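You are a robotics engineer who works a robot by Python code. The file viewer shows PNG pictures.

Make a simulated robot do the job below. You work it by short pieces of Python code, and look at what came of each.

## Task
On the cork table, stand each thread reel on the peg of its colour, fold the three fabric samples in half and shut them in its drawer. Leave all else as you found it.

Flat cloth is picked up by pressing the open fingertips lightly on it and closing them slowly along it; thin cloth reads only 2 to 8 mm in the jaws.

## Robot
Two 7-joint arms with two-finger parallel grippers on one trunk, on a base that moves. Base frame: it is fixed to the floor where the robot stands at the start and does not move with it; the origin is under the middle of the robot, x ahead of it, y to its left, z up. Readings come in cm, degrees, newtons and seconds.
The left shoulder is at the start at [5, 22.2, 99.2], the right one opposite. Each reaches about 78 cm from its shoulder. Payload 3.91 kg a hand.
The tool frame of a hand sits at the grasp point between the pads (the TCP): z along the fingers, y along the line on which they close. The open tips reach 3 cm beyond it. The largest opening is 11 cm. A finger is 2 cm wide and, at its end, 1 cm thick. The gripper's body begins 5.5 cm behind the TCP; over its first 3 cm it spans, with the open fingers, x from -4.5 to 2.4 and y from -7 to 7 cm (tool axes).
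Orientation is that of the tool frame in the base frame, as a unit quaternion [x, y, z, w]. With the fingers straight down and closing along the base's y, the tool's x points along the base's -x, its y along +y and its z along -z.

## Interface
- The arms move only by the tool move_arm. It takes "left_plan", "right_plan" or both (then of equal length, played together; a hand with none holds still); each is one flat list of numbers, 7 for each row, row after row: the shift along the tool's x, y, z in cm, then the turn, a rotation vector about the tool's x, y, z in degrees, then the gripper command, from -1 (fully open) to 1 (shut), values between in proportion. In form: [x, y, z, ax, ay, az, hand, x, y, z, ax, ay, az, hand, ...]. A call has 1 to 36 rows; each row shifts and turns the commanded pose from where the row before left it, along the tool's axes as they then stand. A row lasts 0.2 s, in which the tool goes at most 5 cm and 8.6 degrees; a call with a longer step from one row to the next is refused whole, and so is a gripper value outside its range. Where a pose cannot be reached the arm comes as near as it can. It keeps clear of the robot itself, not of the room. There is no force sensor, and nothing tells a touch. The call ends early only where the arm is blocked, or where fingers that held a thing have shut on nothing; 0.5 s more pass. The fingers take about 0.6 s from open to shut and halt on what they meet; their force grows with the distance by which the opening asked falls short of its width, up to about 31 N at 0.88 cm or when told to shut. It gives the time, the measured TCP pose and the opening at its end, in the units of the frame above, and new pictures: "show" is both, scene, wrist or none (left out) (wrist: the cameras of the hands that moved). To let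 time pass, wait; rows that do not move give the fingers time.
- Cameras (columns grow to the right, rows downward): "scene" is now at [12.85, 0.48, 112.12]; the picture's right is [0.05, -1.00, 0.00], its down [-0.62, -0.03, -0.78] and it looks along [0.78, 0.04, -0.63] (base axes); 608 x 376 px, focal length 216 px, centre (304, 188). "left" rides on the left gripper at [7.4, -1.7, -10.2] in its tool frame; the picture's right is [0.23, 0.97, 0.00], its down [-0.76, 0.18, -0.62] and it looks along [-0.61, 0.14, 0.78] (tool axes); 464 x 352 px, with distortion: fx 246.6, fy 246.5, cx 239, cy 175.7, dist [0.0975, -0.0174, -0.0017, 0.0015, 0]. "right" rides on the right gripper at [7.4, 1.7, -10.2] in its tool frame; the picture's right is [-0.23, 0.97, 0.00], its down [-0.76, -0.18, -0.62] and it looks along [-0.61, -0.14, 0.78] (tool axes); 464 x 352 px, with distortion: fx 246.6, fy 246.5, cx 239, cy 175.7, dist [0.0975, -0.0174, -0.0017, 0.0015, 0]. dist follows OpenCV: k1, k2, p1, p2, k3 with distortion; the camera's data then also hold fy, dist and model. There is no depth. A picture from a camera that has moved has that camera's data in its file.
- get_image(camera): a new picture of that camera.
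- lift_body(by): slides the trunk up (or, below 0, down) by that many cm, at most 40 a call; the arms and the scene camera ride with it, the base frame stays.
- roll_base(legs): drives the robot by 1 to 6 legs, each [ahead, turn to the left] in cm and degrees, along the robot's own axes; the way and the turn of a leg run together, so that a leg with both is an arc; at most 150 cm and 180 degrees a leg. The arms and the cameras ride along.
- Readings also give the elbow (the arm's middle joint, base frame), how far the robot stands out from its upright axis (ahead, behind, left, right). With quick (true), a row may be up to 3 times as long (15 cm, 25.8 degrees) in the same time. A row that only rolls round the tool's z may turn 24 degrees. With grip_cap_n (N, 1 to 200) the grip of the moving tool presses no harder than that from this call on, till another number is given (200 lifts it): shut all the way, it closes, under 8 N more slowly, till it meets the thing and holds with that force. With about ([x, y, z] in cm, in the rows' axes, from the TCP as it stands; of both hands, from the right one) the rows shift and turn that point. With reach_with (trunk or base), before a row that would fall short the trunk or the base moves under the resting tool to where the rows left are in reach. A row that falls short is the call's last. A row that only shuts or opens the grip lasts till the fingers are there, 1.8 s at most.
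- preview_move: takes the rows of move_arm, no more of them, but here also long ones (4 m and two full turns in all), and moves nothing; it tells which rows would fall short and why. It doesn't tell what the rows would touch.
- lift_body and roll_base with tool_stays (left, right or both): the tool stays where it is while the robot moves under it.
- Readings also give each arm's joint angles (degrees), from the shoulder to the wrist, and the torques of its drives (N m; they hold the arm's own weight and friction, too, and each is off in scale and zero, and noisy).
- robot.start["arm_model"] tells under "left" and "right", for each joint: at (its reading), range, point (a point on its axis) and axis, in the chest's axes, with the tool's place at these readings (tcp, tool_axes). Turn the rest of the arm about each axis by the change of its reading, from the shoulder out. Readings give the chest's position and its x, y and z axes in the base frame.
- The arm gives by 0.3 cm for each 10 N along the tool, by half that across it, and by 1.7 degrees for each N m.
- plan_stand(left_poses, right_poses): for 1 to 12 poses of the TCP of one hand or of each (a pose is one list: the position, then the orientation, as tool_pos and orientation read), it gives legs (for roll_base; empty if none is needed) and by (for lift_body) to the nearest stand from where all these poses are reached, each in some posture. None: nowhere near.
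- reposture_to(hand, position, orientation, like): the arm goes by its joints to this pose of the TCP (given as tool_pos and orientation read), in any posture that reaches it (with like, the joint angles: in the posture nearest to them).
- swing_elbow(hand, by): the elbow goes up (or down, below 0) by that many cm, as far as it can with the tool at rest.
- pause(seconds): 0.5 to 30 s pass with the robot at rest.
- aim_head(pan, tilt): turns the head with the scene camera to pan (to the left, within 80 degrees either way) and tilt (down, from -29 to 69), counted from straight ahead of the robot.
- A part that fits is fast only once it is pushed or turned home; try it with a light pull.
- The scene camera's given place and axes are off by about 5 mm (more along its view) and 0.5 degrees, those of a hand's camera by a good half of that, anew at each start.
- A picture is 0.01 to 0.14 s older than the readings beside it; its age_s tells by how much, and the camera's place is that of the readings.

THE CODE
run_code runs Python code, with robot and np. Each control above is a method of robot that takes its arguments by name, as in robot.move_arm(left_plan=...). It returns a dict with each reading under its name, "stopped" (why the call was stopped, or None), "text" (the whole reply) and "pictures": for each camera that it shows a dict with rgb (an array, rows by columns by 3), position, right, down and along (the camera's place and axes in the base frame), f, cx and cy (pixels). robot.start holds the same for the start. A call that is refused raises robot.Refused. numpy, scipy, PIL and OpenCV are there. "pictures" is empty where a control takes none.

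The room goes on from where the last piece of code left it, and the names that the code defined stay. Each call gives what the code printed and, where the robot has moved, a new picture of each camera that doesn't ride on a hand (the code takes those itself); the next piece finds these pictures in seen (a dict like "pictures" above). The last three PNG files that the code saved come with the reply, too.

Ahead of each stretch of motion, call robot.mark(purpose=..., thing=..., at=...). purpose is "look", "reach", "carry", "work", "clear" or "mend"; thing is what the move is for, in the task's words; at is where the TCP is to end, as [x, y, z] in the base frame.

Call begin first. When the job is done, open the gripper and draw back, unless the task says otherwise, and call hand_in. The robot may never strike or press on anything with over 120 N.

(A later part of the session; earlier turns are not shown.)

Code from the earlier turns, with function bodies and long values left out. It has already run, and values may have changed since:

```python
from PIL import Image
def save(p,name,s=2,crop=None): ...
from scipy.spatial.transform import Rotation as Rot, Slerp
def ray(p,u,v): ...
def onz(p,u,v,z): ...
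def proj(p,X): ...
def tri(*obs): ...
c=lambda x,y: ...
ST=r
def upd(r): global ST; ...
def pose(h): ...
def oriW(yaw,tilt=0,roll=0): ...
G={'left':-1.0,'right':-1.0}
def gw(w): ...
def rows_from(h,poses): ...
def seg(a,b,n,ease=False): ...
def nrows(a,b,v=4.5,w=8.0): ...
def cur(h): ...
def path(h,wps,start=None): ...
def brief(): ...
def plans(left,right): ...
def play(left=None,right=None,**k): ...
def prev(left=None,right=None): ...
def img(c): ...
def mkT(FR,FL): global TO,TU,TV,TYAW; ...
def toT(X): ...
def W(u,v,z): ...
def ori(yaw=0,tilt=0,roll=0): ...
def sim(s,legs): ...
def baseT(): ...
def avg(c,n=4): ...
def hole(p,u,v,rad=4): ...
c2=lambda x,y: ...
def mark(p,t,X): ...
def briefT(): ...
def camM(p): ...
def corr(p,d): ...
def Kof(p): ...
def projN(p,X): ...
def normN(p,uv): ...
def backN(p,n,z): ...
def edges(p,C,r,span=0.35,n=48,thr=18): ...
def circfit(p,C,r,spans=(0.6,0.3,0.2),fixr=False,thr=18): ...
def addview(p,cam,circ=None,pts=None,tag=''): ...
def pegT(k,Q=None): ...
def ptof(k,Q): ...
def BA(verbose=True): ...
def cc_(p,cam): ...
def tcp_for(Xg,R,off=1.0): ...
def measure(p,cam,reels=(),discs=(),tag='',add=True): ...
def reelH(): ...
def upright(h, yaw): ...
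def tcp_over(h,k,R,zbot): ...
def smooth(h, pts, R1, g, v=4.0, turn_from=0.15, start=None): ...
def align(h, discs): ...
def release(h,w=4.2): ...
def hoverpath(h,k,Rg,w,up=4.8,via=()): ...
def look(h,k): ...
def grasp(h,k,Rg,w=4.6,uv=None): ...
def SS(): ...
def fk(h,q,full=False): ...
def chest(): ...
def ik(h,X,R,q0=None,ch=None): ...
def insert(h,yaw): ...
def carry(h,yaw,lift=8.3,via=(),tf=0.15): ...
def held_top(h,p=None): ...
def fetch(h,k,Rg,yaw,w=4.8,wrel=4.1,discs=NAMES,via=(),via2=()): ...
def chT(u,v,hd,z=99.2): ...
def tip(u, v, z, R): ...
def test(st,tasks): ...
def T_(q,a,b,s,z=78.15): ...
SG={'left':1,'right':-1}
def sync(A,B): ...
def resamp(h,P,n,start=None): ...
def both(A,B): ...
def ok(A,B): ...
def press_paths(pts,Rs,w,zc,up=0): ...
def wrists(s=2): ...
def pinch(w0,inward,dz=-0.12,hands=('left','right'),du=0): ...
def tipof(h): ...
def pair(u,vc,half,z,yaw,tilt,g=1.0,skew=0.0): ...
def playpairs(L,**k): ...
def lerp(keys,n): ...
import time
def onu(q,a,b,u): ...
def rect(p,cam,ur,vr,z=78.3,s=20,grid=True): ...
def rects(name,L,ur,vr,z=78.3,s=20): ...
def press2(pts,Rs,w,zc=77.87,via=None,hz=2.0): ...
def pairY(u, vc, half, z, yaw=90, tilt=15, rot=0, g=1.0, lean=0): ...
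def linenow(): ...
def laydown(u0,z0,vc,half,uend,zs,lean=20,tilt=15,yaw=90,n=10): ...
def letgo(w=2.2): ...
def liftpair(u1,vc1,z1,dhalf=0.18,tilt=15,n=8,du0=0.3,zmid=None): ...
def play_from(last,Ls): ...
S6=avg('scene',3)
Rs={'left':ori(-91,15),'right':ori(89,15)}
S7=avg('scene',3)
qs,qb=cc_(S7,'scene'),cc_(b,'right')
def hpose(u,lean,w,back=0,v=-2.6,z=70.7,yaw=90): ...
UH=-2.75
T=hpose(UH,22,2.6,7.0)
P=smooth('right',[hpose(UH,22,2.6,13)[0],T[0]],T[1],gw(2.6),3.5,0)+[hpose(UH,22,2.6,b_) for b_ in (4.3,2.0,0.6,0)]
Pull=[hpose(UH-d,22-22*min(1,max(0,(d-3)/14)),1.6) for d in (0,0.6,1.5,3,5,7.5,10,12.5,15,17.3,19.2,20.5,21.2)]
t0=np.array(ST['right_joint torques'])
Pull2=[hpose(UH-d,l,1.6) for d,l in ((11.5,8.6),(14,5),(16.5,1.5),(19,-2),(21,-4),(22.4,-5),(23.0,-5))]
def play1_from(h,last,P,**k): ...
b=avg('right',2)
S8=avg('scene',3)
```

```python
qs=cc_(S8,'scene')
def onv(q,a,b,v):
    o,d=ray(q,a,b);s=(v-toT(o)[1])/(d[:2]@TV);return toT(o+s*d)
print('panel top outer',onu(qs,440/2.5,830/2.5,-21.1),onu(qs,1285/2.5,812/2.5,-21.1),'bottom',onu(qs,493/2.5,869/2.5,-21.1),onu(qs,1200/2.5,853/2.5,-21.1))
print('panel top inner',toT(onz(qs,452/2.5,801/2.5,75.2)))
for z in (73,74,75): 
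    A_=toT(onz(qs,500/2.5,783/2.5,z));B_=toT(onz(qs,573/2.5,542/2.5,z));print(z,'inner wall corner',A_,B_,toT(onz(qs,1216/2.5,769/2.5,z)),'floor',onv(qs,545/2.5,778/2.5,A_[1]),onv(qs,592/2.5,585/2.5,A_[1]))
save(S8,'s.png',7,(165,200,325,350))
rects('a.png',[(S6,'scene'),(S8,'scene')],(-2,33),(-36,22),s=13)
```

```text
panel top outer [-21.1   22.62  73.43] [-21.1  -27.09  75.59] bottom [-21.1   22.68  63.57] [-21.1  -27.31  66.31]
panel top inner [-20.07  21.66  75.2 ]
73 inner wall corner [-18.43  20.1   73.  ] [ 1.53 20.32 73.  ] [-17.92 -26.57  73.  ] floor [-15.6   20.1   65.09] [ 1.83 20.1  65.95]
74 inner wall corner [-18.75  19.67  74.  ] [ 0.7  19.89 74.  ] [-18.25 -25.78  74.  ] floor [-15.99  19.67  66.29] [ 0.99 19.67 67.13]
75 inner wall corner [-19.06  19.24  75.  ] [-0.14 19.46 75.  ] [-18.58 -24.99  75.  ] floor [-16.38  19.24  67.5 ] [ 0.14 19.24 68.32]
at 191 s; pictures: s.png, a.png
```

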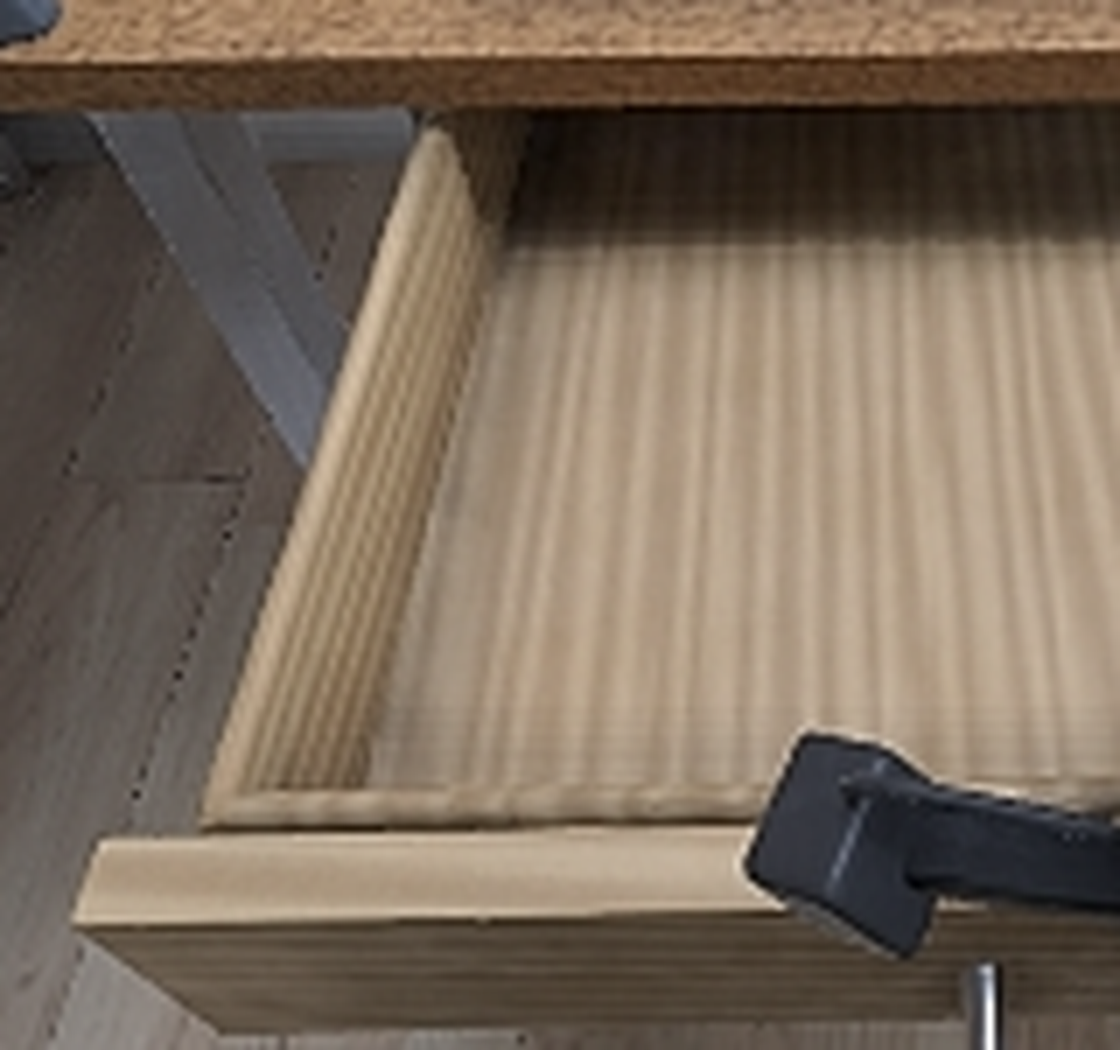

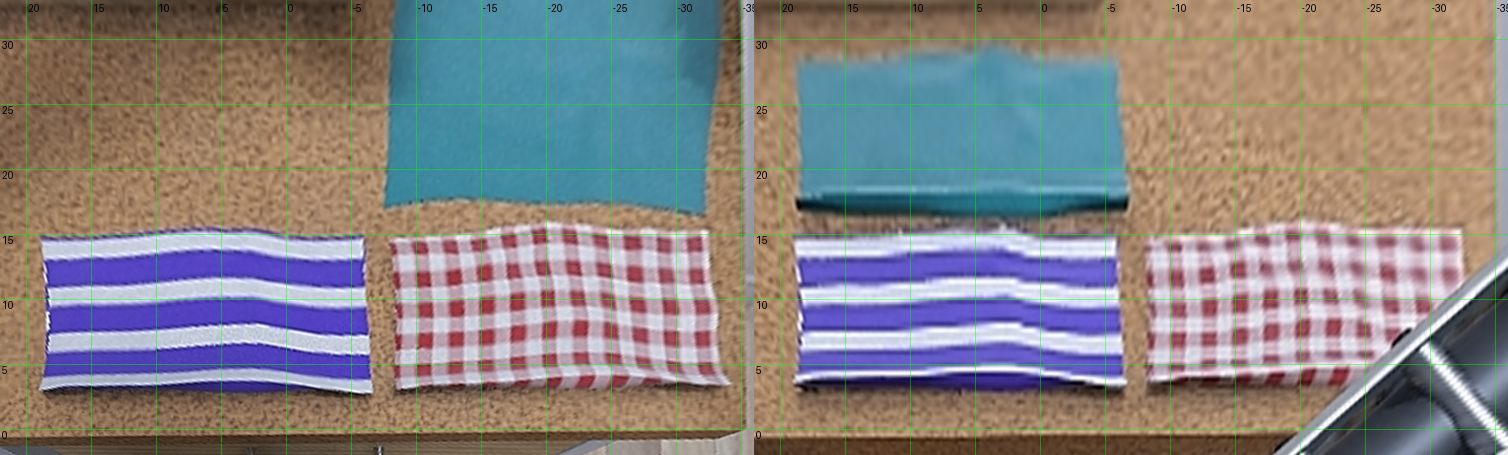

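```python
R0_=Pull2[-1];ub=-25.15
P=[hpose(ub,-5,2.0),hpose(ub,-6,2.0,2.2),hpose(ub,-7,2.0,5.0),hpose(ub+0.3,-9,2.2,7.5)]
P+=smooth('right',[tip(-20,-3,80,Rs['right']),tip(-5,-4.2,85,Rs['right']),tip(3.2,-4.4,85,Rs['right'])],ori(90,15),gw(4.0),4.3,0.1,start=P[-1])
PLf=smooth('left',[tip(3.2,16.8,85,ori(-90,15))],ori(-90,15),gw(4.0),2.5,0)
PLf=[cur('left')]*(len(P)-len(PLf))+PLf
ok(PLf,P)
mark('reach','striped fabric sample',P[-1][0])
kw=plans(PLf,None);p_,R_=R0_[0],R0_[1];out=[]
for q_,Q_,g_ in P:
    out+=[float(v) for v in (*R_.inv().apply(q_-p_),*(R_.inv()*Q_).as_rotvec(degrees=True),g_)];p_,R_=q_,Q_
upd(robot.move_arm(right_plan=out,**kw));G['left']=G['right']=gw(4.0);briefT()
a,b=wrists();S9=avg('scene',3);save(S9,'s.png',2.5)
rects('a.png',[(a,'left'),(b,'right')],(-6,20),(-12,22),z=78.5,s=22)
```

```text
left [ 3.27 17.55 88.19] tilt 14.7 yaw -90.0 yz -0.3 w 4.09 q [103.9, 42.3, -94.8, 95.8, -70.8, 81.4, -36.8] el [-15.39  44.36 104.4 ]
right [ 3.19 -5.16 88.15] tilt 14.7 yaw 89.9 yz 0.2 w 4.1 q [105.9, 33.7, -97.7, 93.3, -69.1, 77.8, -32.4] el [-13.63 -33.45 105.8 ]
base [-43.24   3.83  -0.3 ] chest z 99.02 t 194.6
at 195 s; pictures: scene, w.png, s.png, a.png
```

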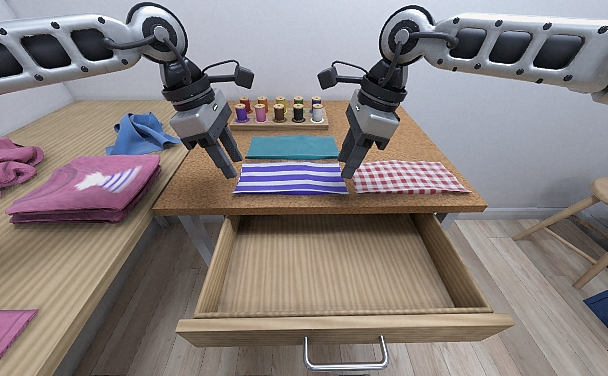

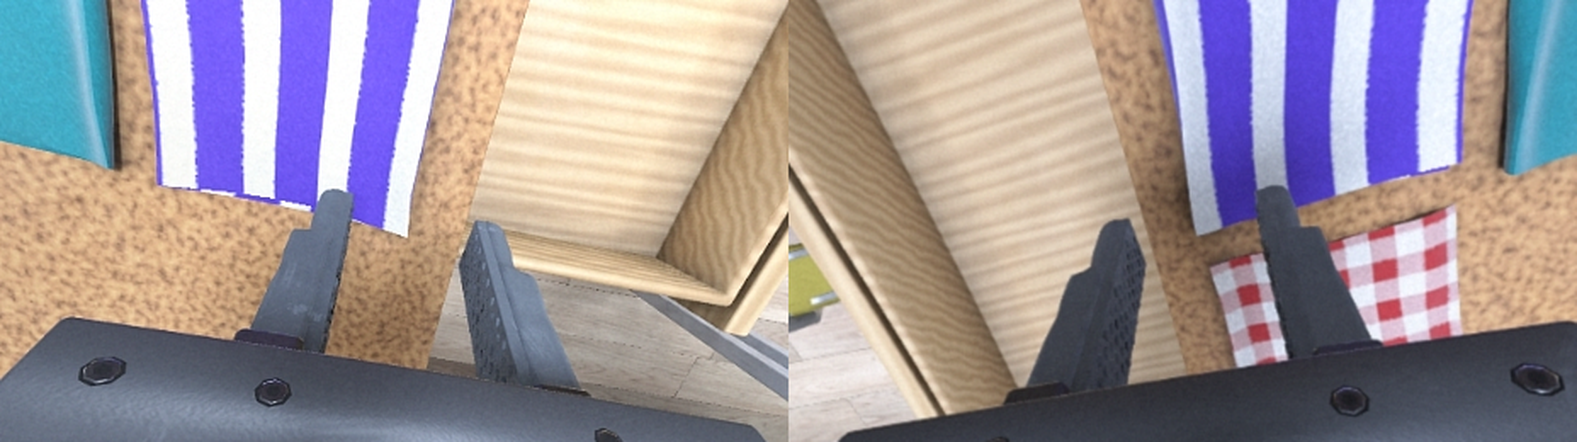

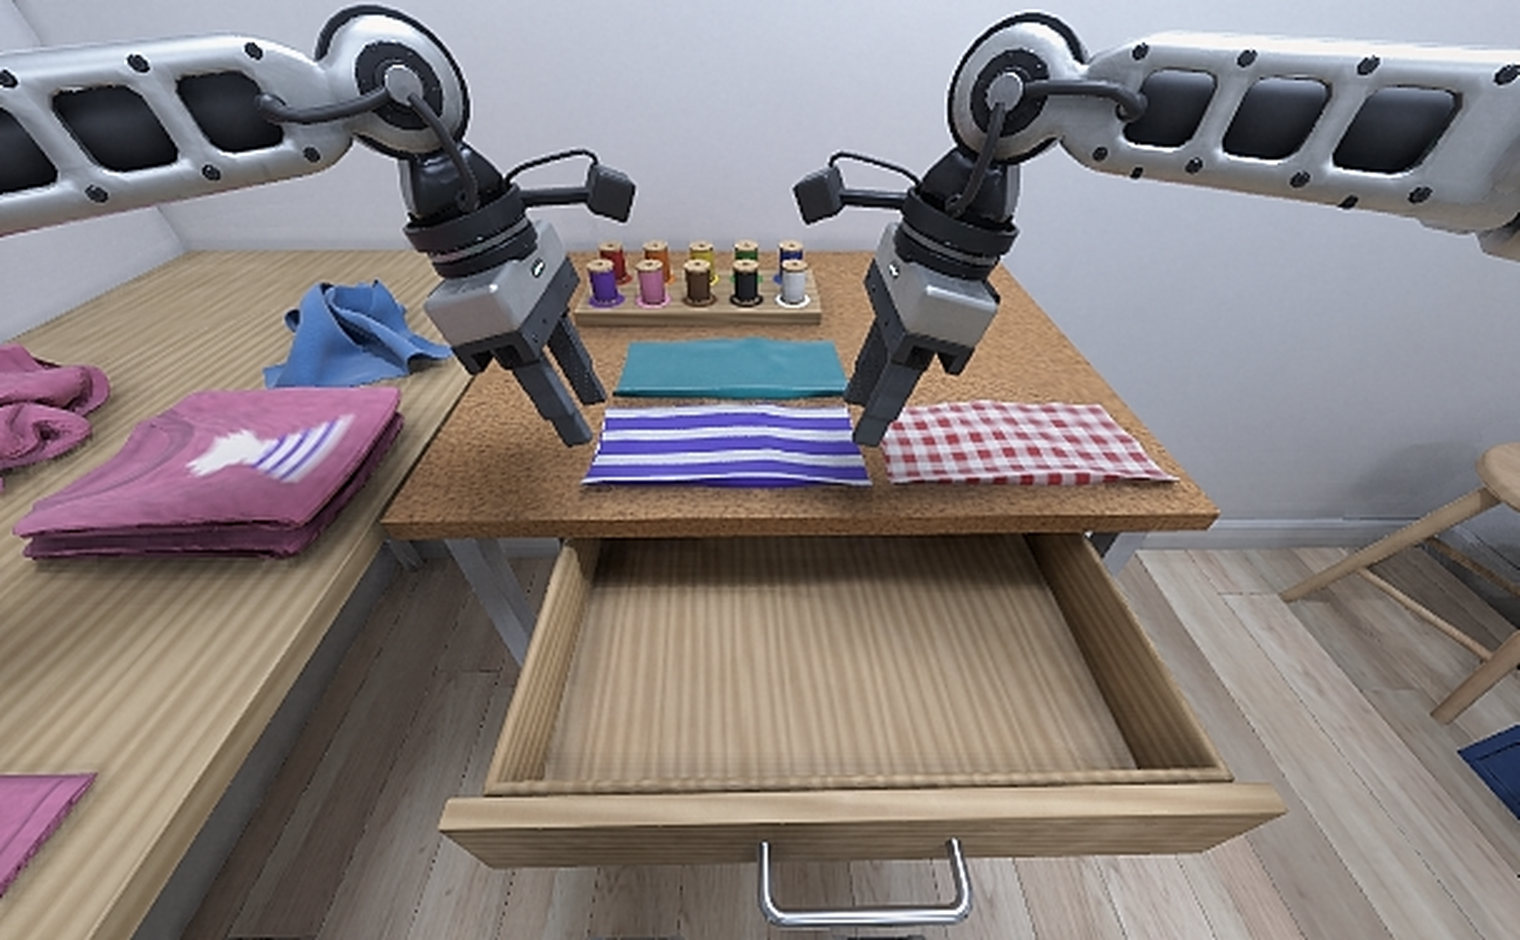

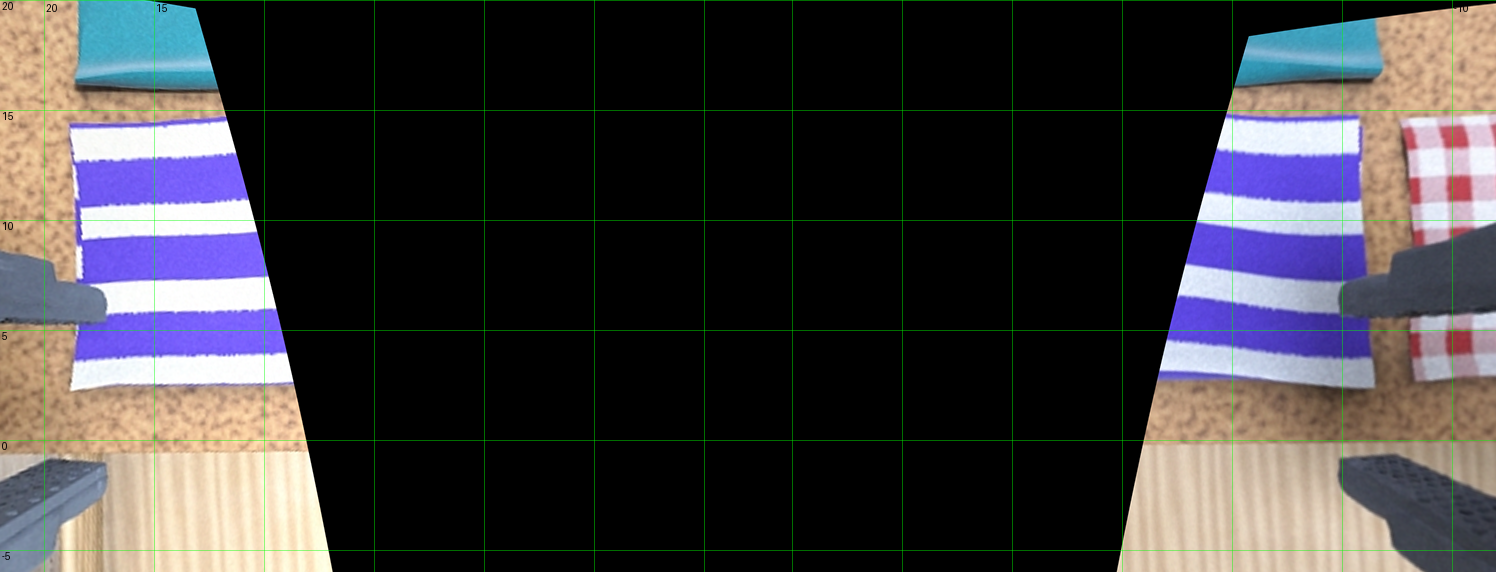

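```python
qa,qb,qs=cc_(a,'left'),cc_(b,'right'),cc_(S9,'scene')
X,e=tri((qa,723/1.7,290/1.7),(qs,500/2.5,783/2.5));Xt=toT(X);print('top inner corner',Xt,e)
print('floor corner',onu(qa,657/1.7,257/1.7,Xt[0]),onv(qa,657/1.7,257/1.7,Xt[1]))
X,e=tri((qa,752/1.7,333/1.7),(qs,440/2.5,830/2.5));print('panel top outer',toT(X),e)
print('floor by right cam',onu(qb,(1005-788.8)/1.7,375/1.7,-18.3),onu(qb,(825-788.8)/1.7,10/1.7,-18.3),'floor lines',onv(qs,545/2.5,778/2.5,Xt[1]),onv(qs,592/2.5,585/2.5,Xt[1]))
Rs={'left':ori(-90,15),'right':ori(90,15)}
TT=press2({'left':(3.15,16.8),'right':(3.1,-4.4)},Rs,4.05,zc=77.95)
a0,b0=wrists();Image.open('w.png').save('w0.png')
mark('carry','striped fabric sample',tip(-14.7,8,68,Rs['left']))
pinch(4.05,0,dz=0,du=1.85)
a,b=wrists();save(img('scene'),'s.png',6,(200,120,400,230))
```

```text
top inner corner [-19.07  19.23  74.85] [0.03, 0.03]
floor corner [-19.07  19.27  67.88] [-18.93  19.23  68.06]
panel top outer [-21.7   21.46  75.65] [0.0, 0.0]
floor by right cam [-18.3  -18.06  68.71] [-18.3    9.15  68.03] floor lines [-16.41  19.23  67.42] [ 0.11 19.23 68.24]
left off [0.   0.03 0.25] tip [ 3.16 16.81 78.2 ]
right off [-0.05  0.04  0.26] tip [ 3.05 -4.35 78.21]
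left w 0.18 off [-0.22 -0.15  0.09] [10.98, 0.78, 2.08, 0.14, -0.42, -0.35, -0.04]
right w 0.22 off [-0.09  0.08  0.01] [10.47, 0.25, 3.58, -2.19, -0.6, -0.01, 0.0]
at 198 s; pictures: scene, w0.png, w.png, s.png
```

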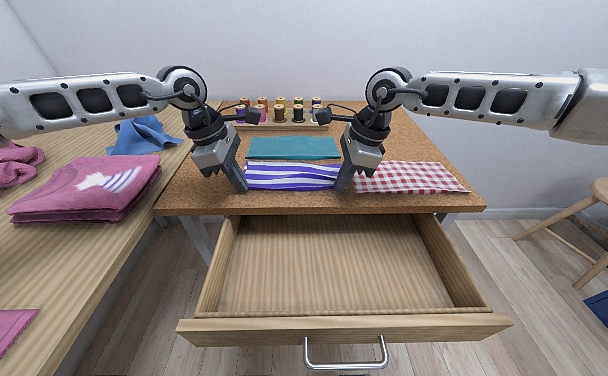

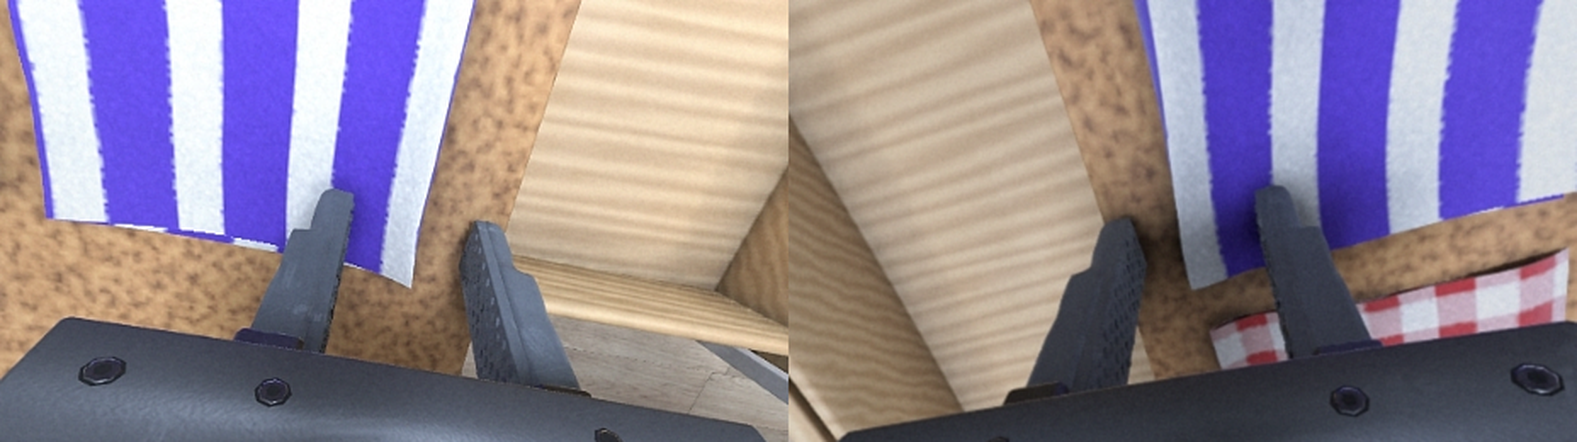

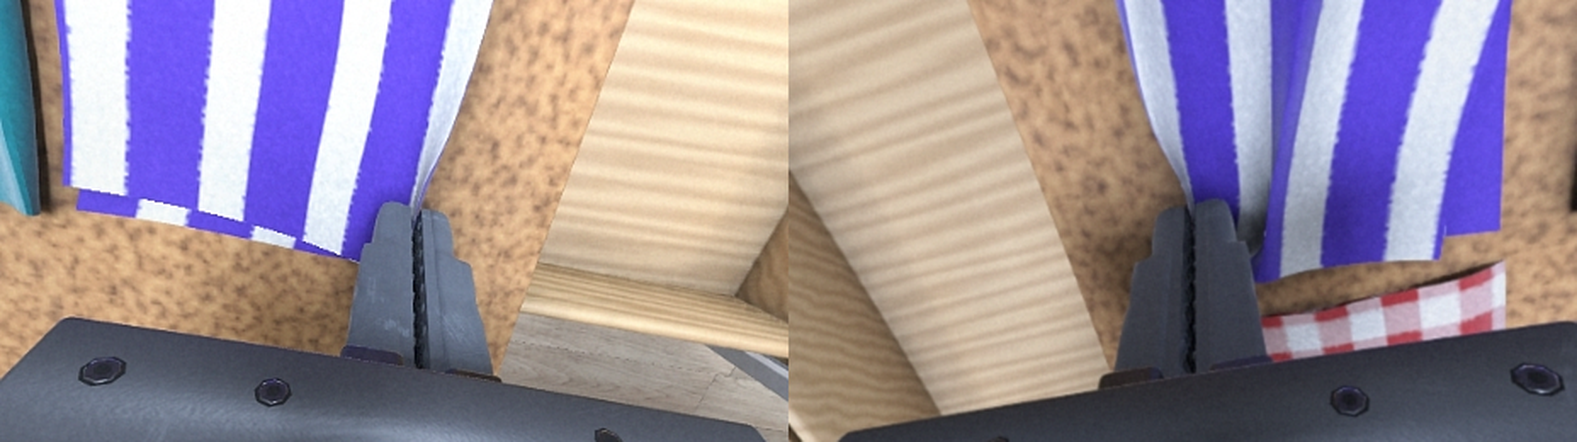

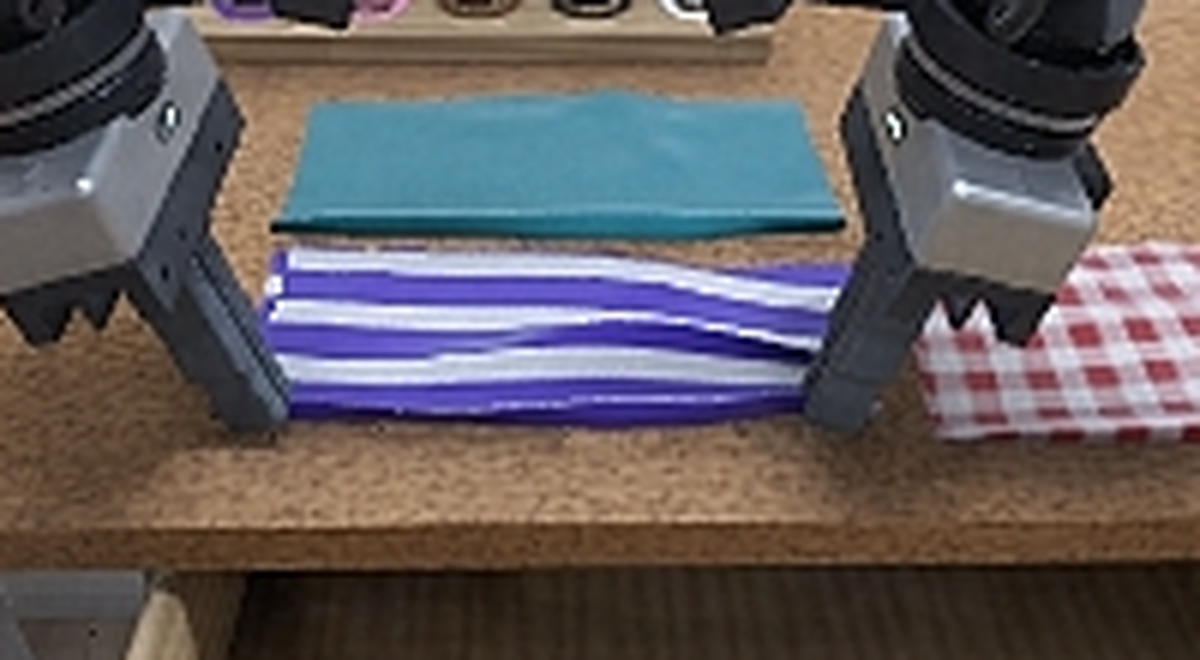

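```python
VD=-2.6
def todrawer(pts,dhalf=0.15,tilt=12,v=3.0):
    u0,v0,half,rot=linenow();half+=dhalf;PP={}
    for h in SG:
        R=ori(-SG[h]*90,tilt)
        PP[h]=[(x,y,1.0) for x,y,_ in smooth(h,[tip(u,vv+SG[h]*half,z,R) for u,vv,z in pts],R,1.0,v,0.2)]
    A,B=both(PP['left'],PP['right']);ok(A,B);play(A,B);print(tipof('left'),tipof('right'),ST['left_grip_width'],ST['right_grip_width']);return half
half=todrawer([(5,6.2,86),(3,4,90.8),(-2.8,VD,90.0)])
a,b=wrists();S10=avg('scene',2);save(S10,'s.png',6,(220,110,440,270))
```

```text
[-2.67  8.04 89.6 ] [ -2.77 -13.2   89.78] 0.18 0.22
at 202 s; pictures: scene, w.png, s.png
```

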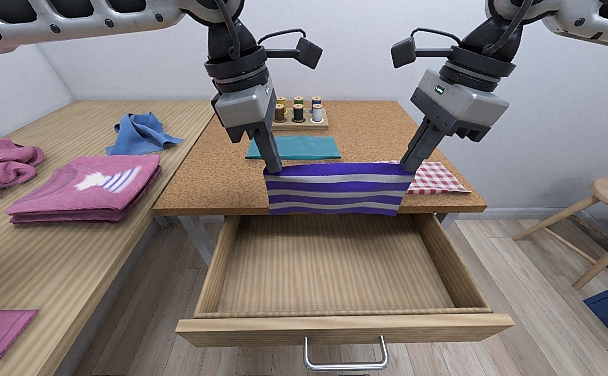

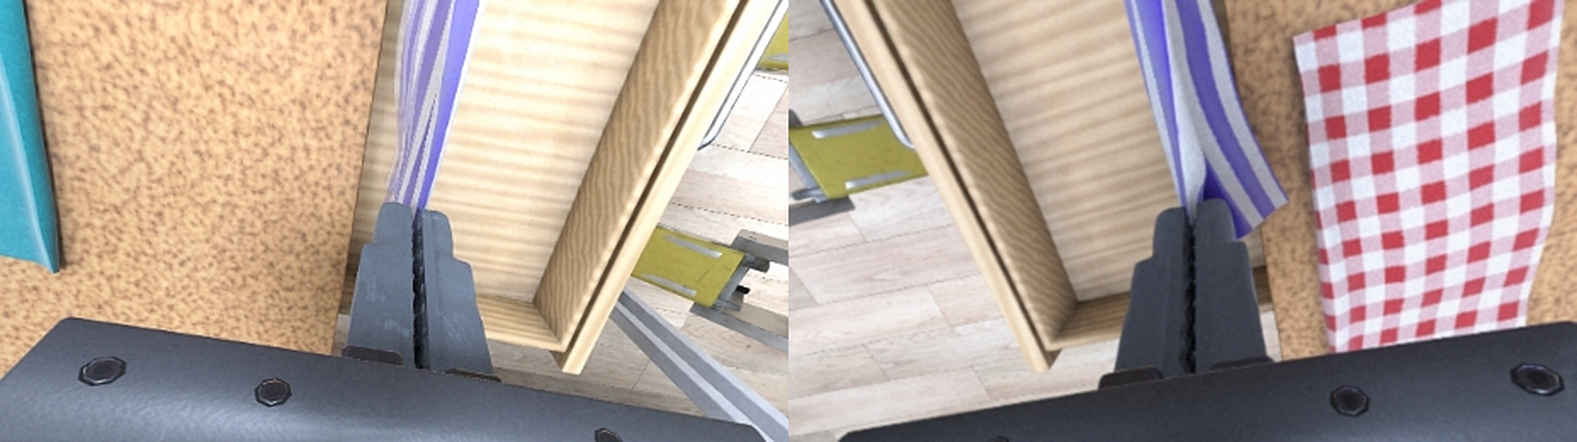

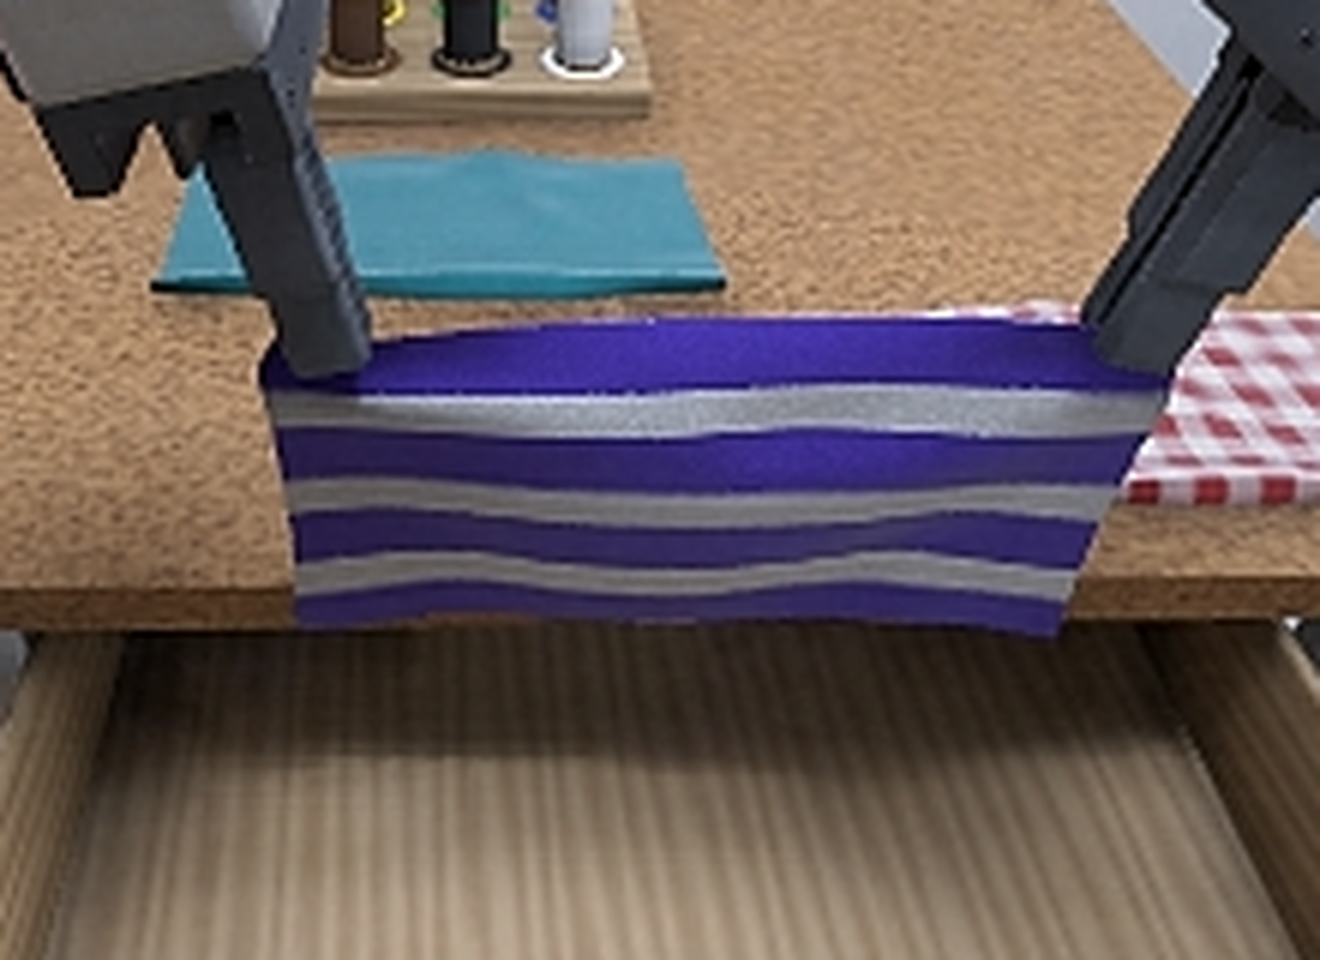

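```python
time.sleep(2.0)
b=avg('right',3);a=avg('left',2);save(b,'r.png',6,(170,0,330,170));save(a,'l.png',5,(180,0,320,170))
qb=cc_(b,'right')
for z in (78.5,80,82): print(z,toT(onz(qb,(1288-788.8)/1.7,205/1.7,z)))
```

```text
78.5 [  1.61 -16.36  78.5 ]
80 [  1.45 -15.94  80.  ]
82 [  1.24 -15.37  82.  ]
at 202 s; pictures: r.png, l.png
```

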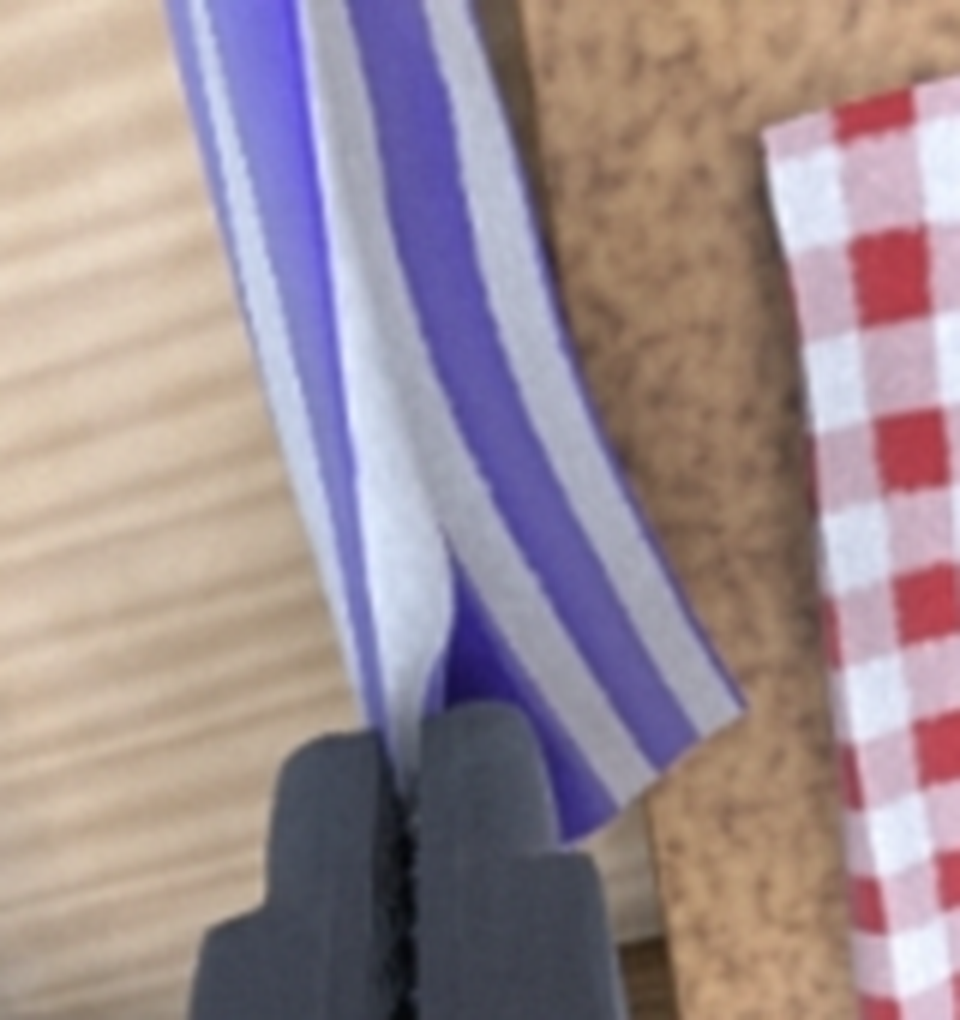

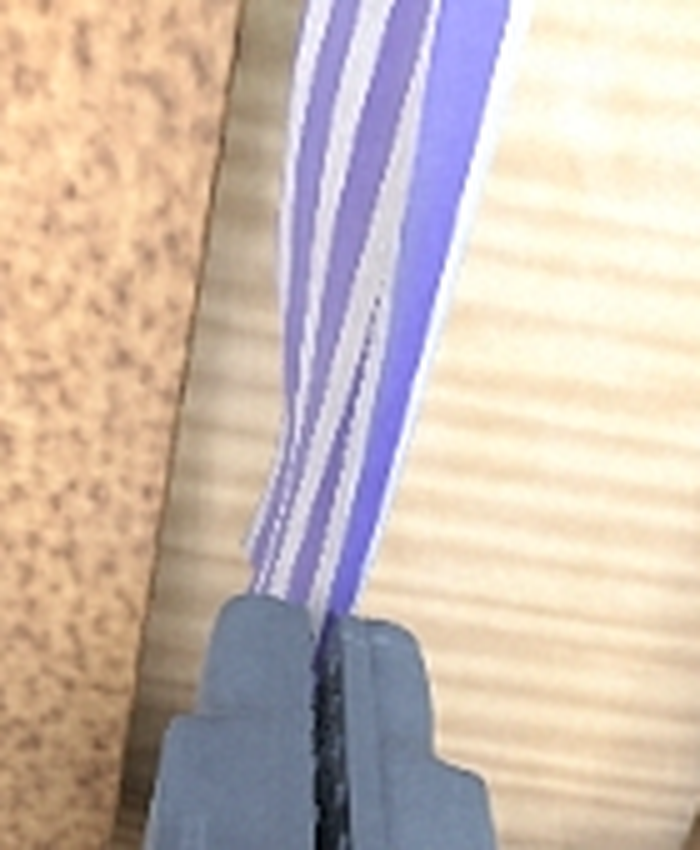

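```python
def layin(zs,half,uend=-15.0,tilt=12,vc=VD):
    u0,v0,_,_=linenow();z0=(tipof('left')[2]+tipof('right')[2])/2
    K=lerp([[u0,v0,half,z0,90,tilt,0,1,0],[-3.3,vc,half,zs+13.5,90,tilt,0,1,0]],3)
    d=-3.3-uend
    K+=lerp([[-3.3,vc,half,zs+13.5,90,tilt,0,1,0],[uend+d*0.93,vc,half,zs+11.3,90,tilt,0,1,0],[uend+d*0.6,vc,half,zs+8.4,90,tilt,0,1,2],[uend+d*0.27,vc,half,zs+4.6,90,tilt,0,1,3],[uend+0.4,vc,half,zs+1.4,90,tilt,0,1,3],[uend,vc,half,zs+1.0,90,tilt,0,1,3]],10)
    L=[pairY(*k) for k in K];playpairs(L);print(tipof('left'),tipof('right'),ST['left_grip_width'],ST['right_grip_width']);briefT()
layin(67.9,10.62)
a,b=wrists();save(img('scene'),'s.png',2.5)
```

```text
[-15.05   8.04  68.99] [-14.96 -13.29  68.89] 0.18 0.22
left [-15.18   8.67  72.11] tilt 12.3 yaw -90.2 yz -2.6 w 0.18 q [92.9, 31.3, -113.1, 132.5, -109.1, 61.5, 14.9] el [-11.75  39.75  99.8 ]
right [-15.11 -13.91  72.01] tilt 12.2 yaw 90.1 yz 2.8 w 0.22 q [91.5, 63.5, -114.5, 139.4, -107.8, 62.4, -12.4] el [-23.74 -44.38  98.8 ]
base [-43.24   3.83  -0.3 ] chest z 99.23 t 204.7
at 205 s; pictures: scene, w.png, s.png
```

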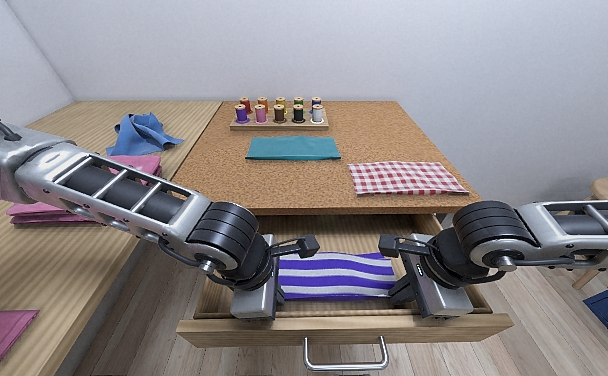

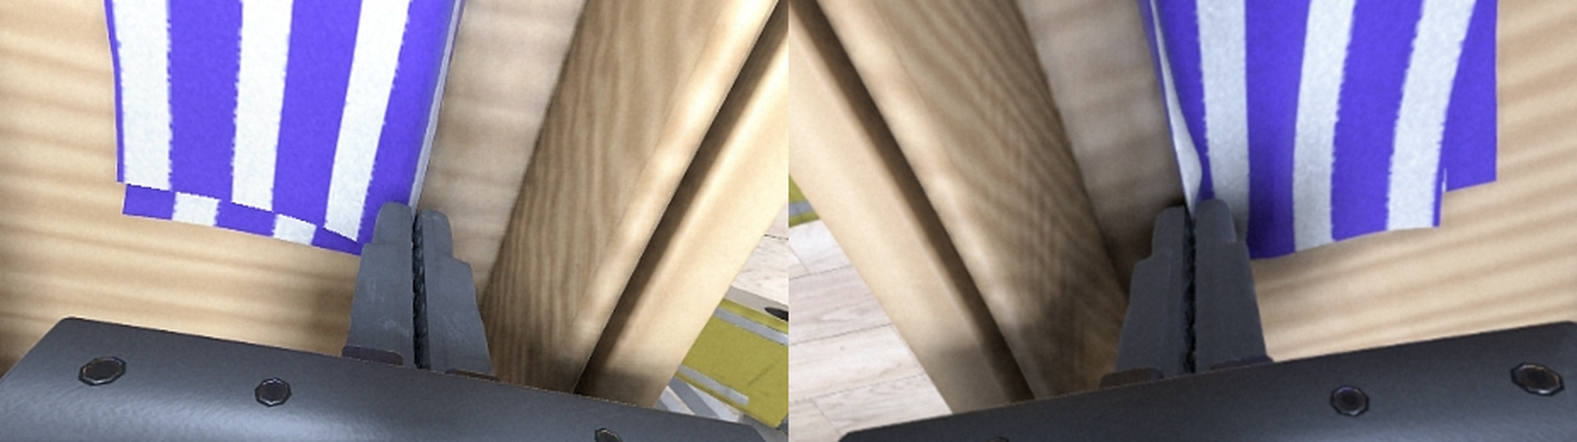

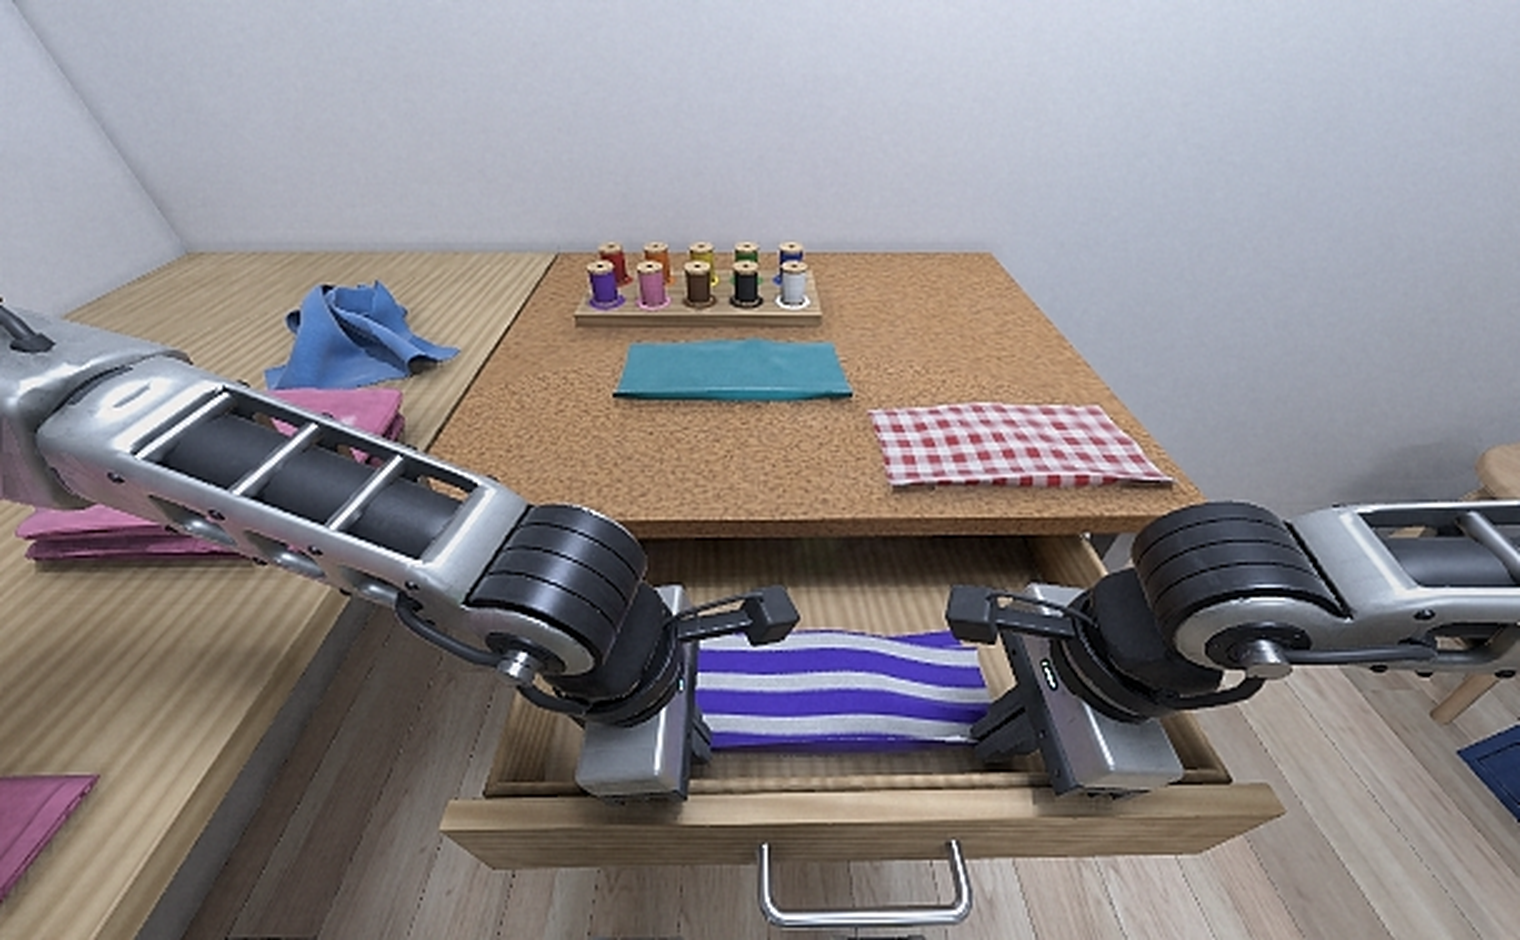

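```python
mark('clear','striped fabric sample',tip(-13,8,76,Rs['left']))
letgo(2.0)
playpairs([pairY(u,VD,10.62,z,lean=l,tilt=12,g=gw(w)) for u,z,l,w in ((-15,70.6,1,2.0),(-14.5,73.0,-1,2.3),(-13,76,-2,3.0))])
a,b=wrists();S11=avg('scene',2);save(S11,'s.png',6,(220,200,440,330))
rects('a.png',[(a,'left'),(b,'right')],(-20,0),(-18,13),z=68.2,s=24)
```

```text
at 207 s; pictures: scene, w.png, s.png, a.png
```

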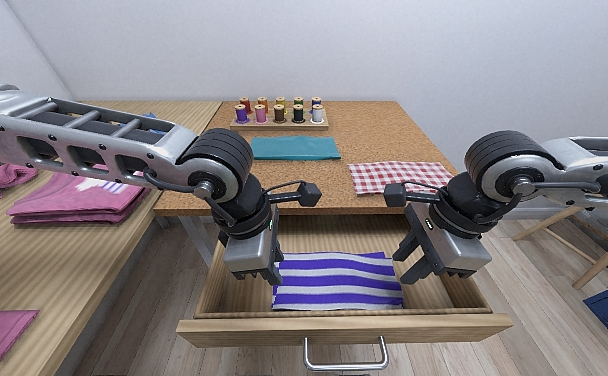

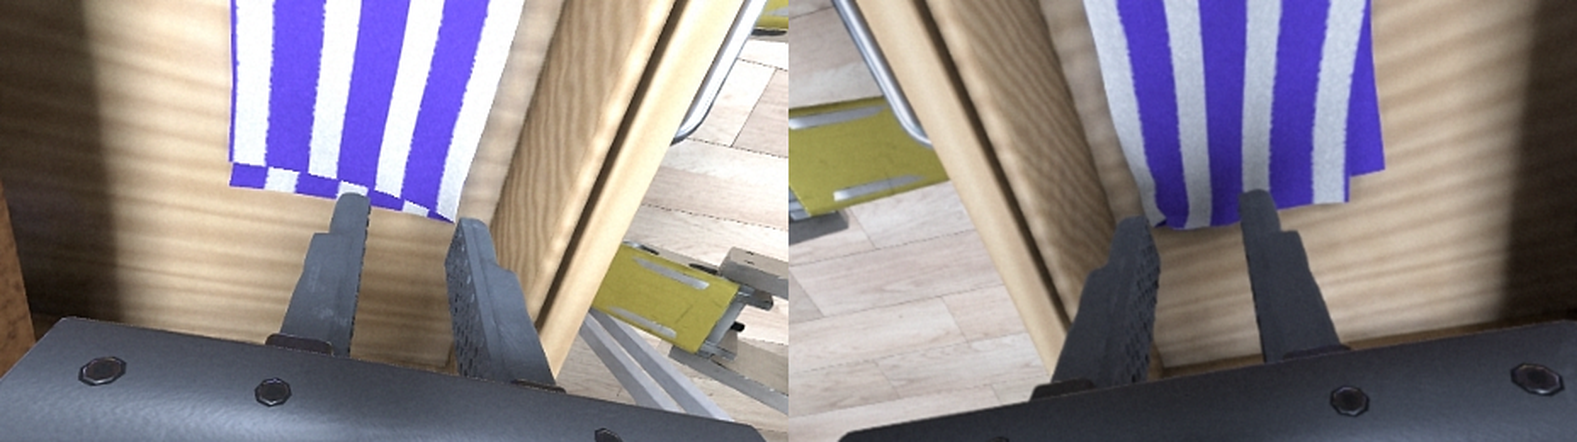

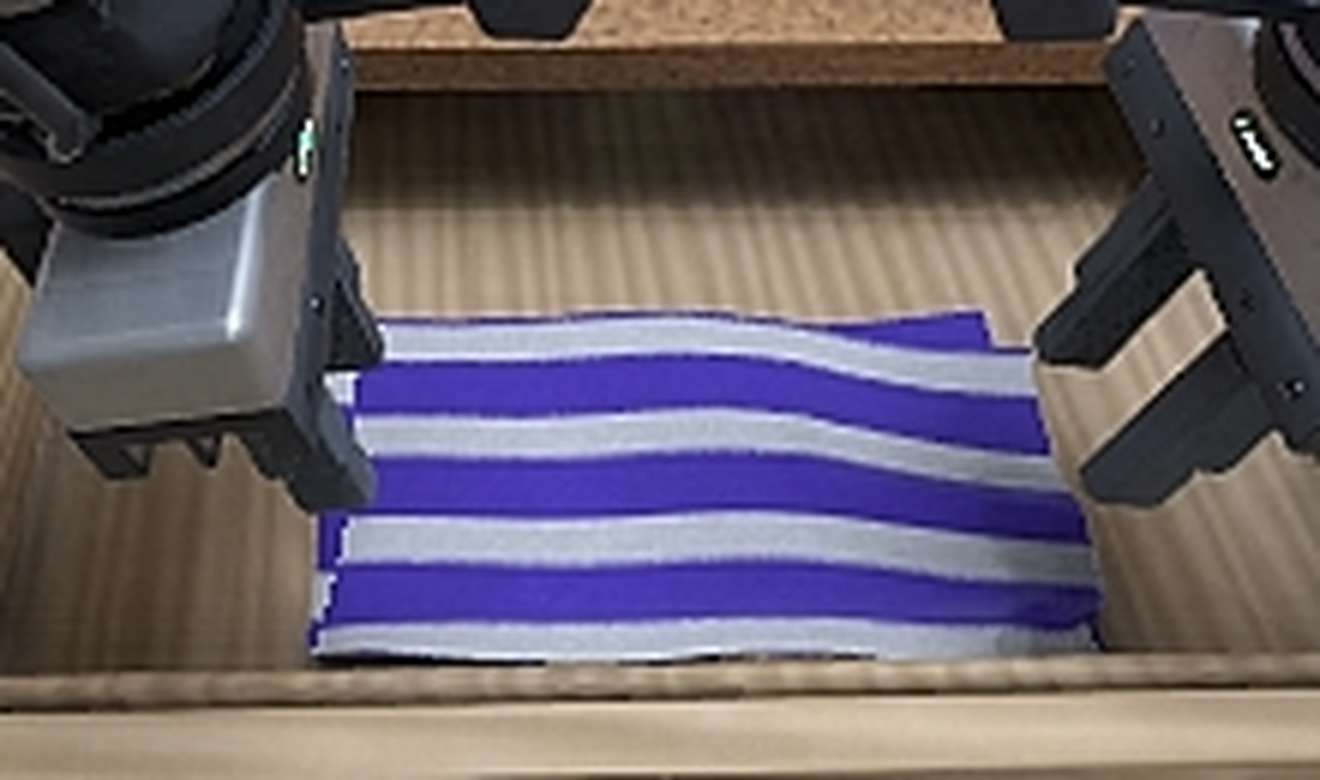

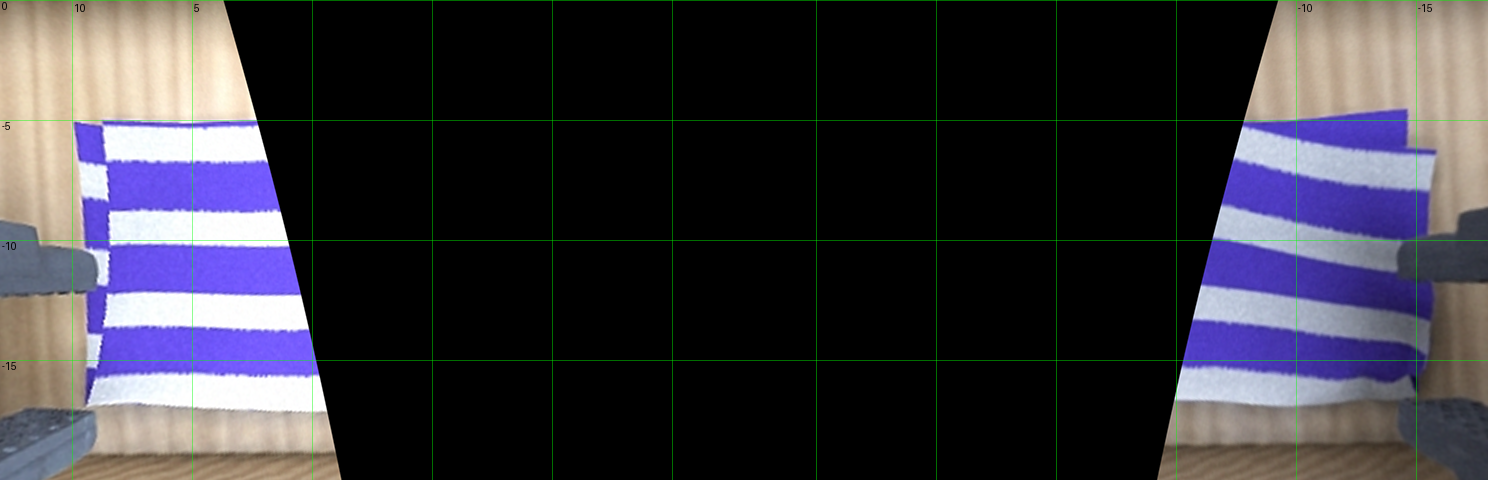

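```python
Rm=ori(90,8);g=gw(1.4)
P=[(tip(u,v,z,Rm),Rm,g) for u,v,z in ((-12,-13.4,73.5),(-10.6,-13.6,70.8),(-10.4,-13.6,69.0),(-10.4,-13.6,68.3),(-10.4,-13.6,67.95))]
ok(None,P);mark('mend','striped fabric sample',P[-1][0])
play(None,P);print(tipof('right'),ST['right_joint torques'])
b=avg('right',2);save(b,'r.png',2)
```

```text
[-10.43 -13.6   67.99] [8.51, 0.0, 3.94, 1.21, 0.0, -0.23, 0.07]
at 208 s; pictures: scene, r.png
```

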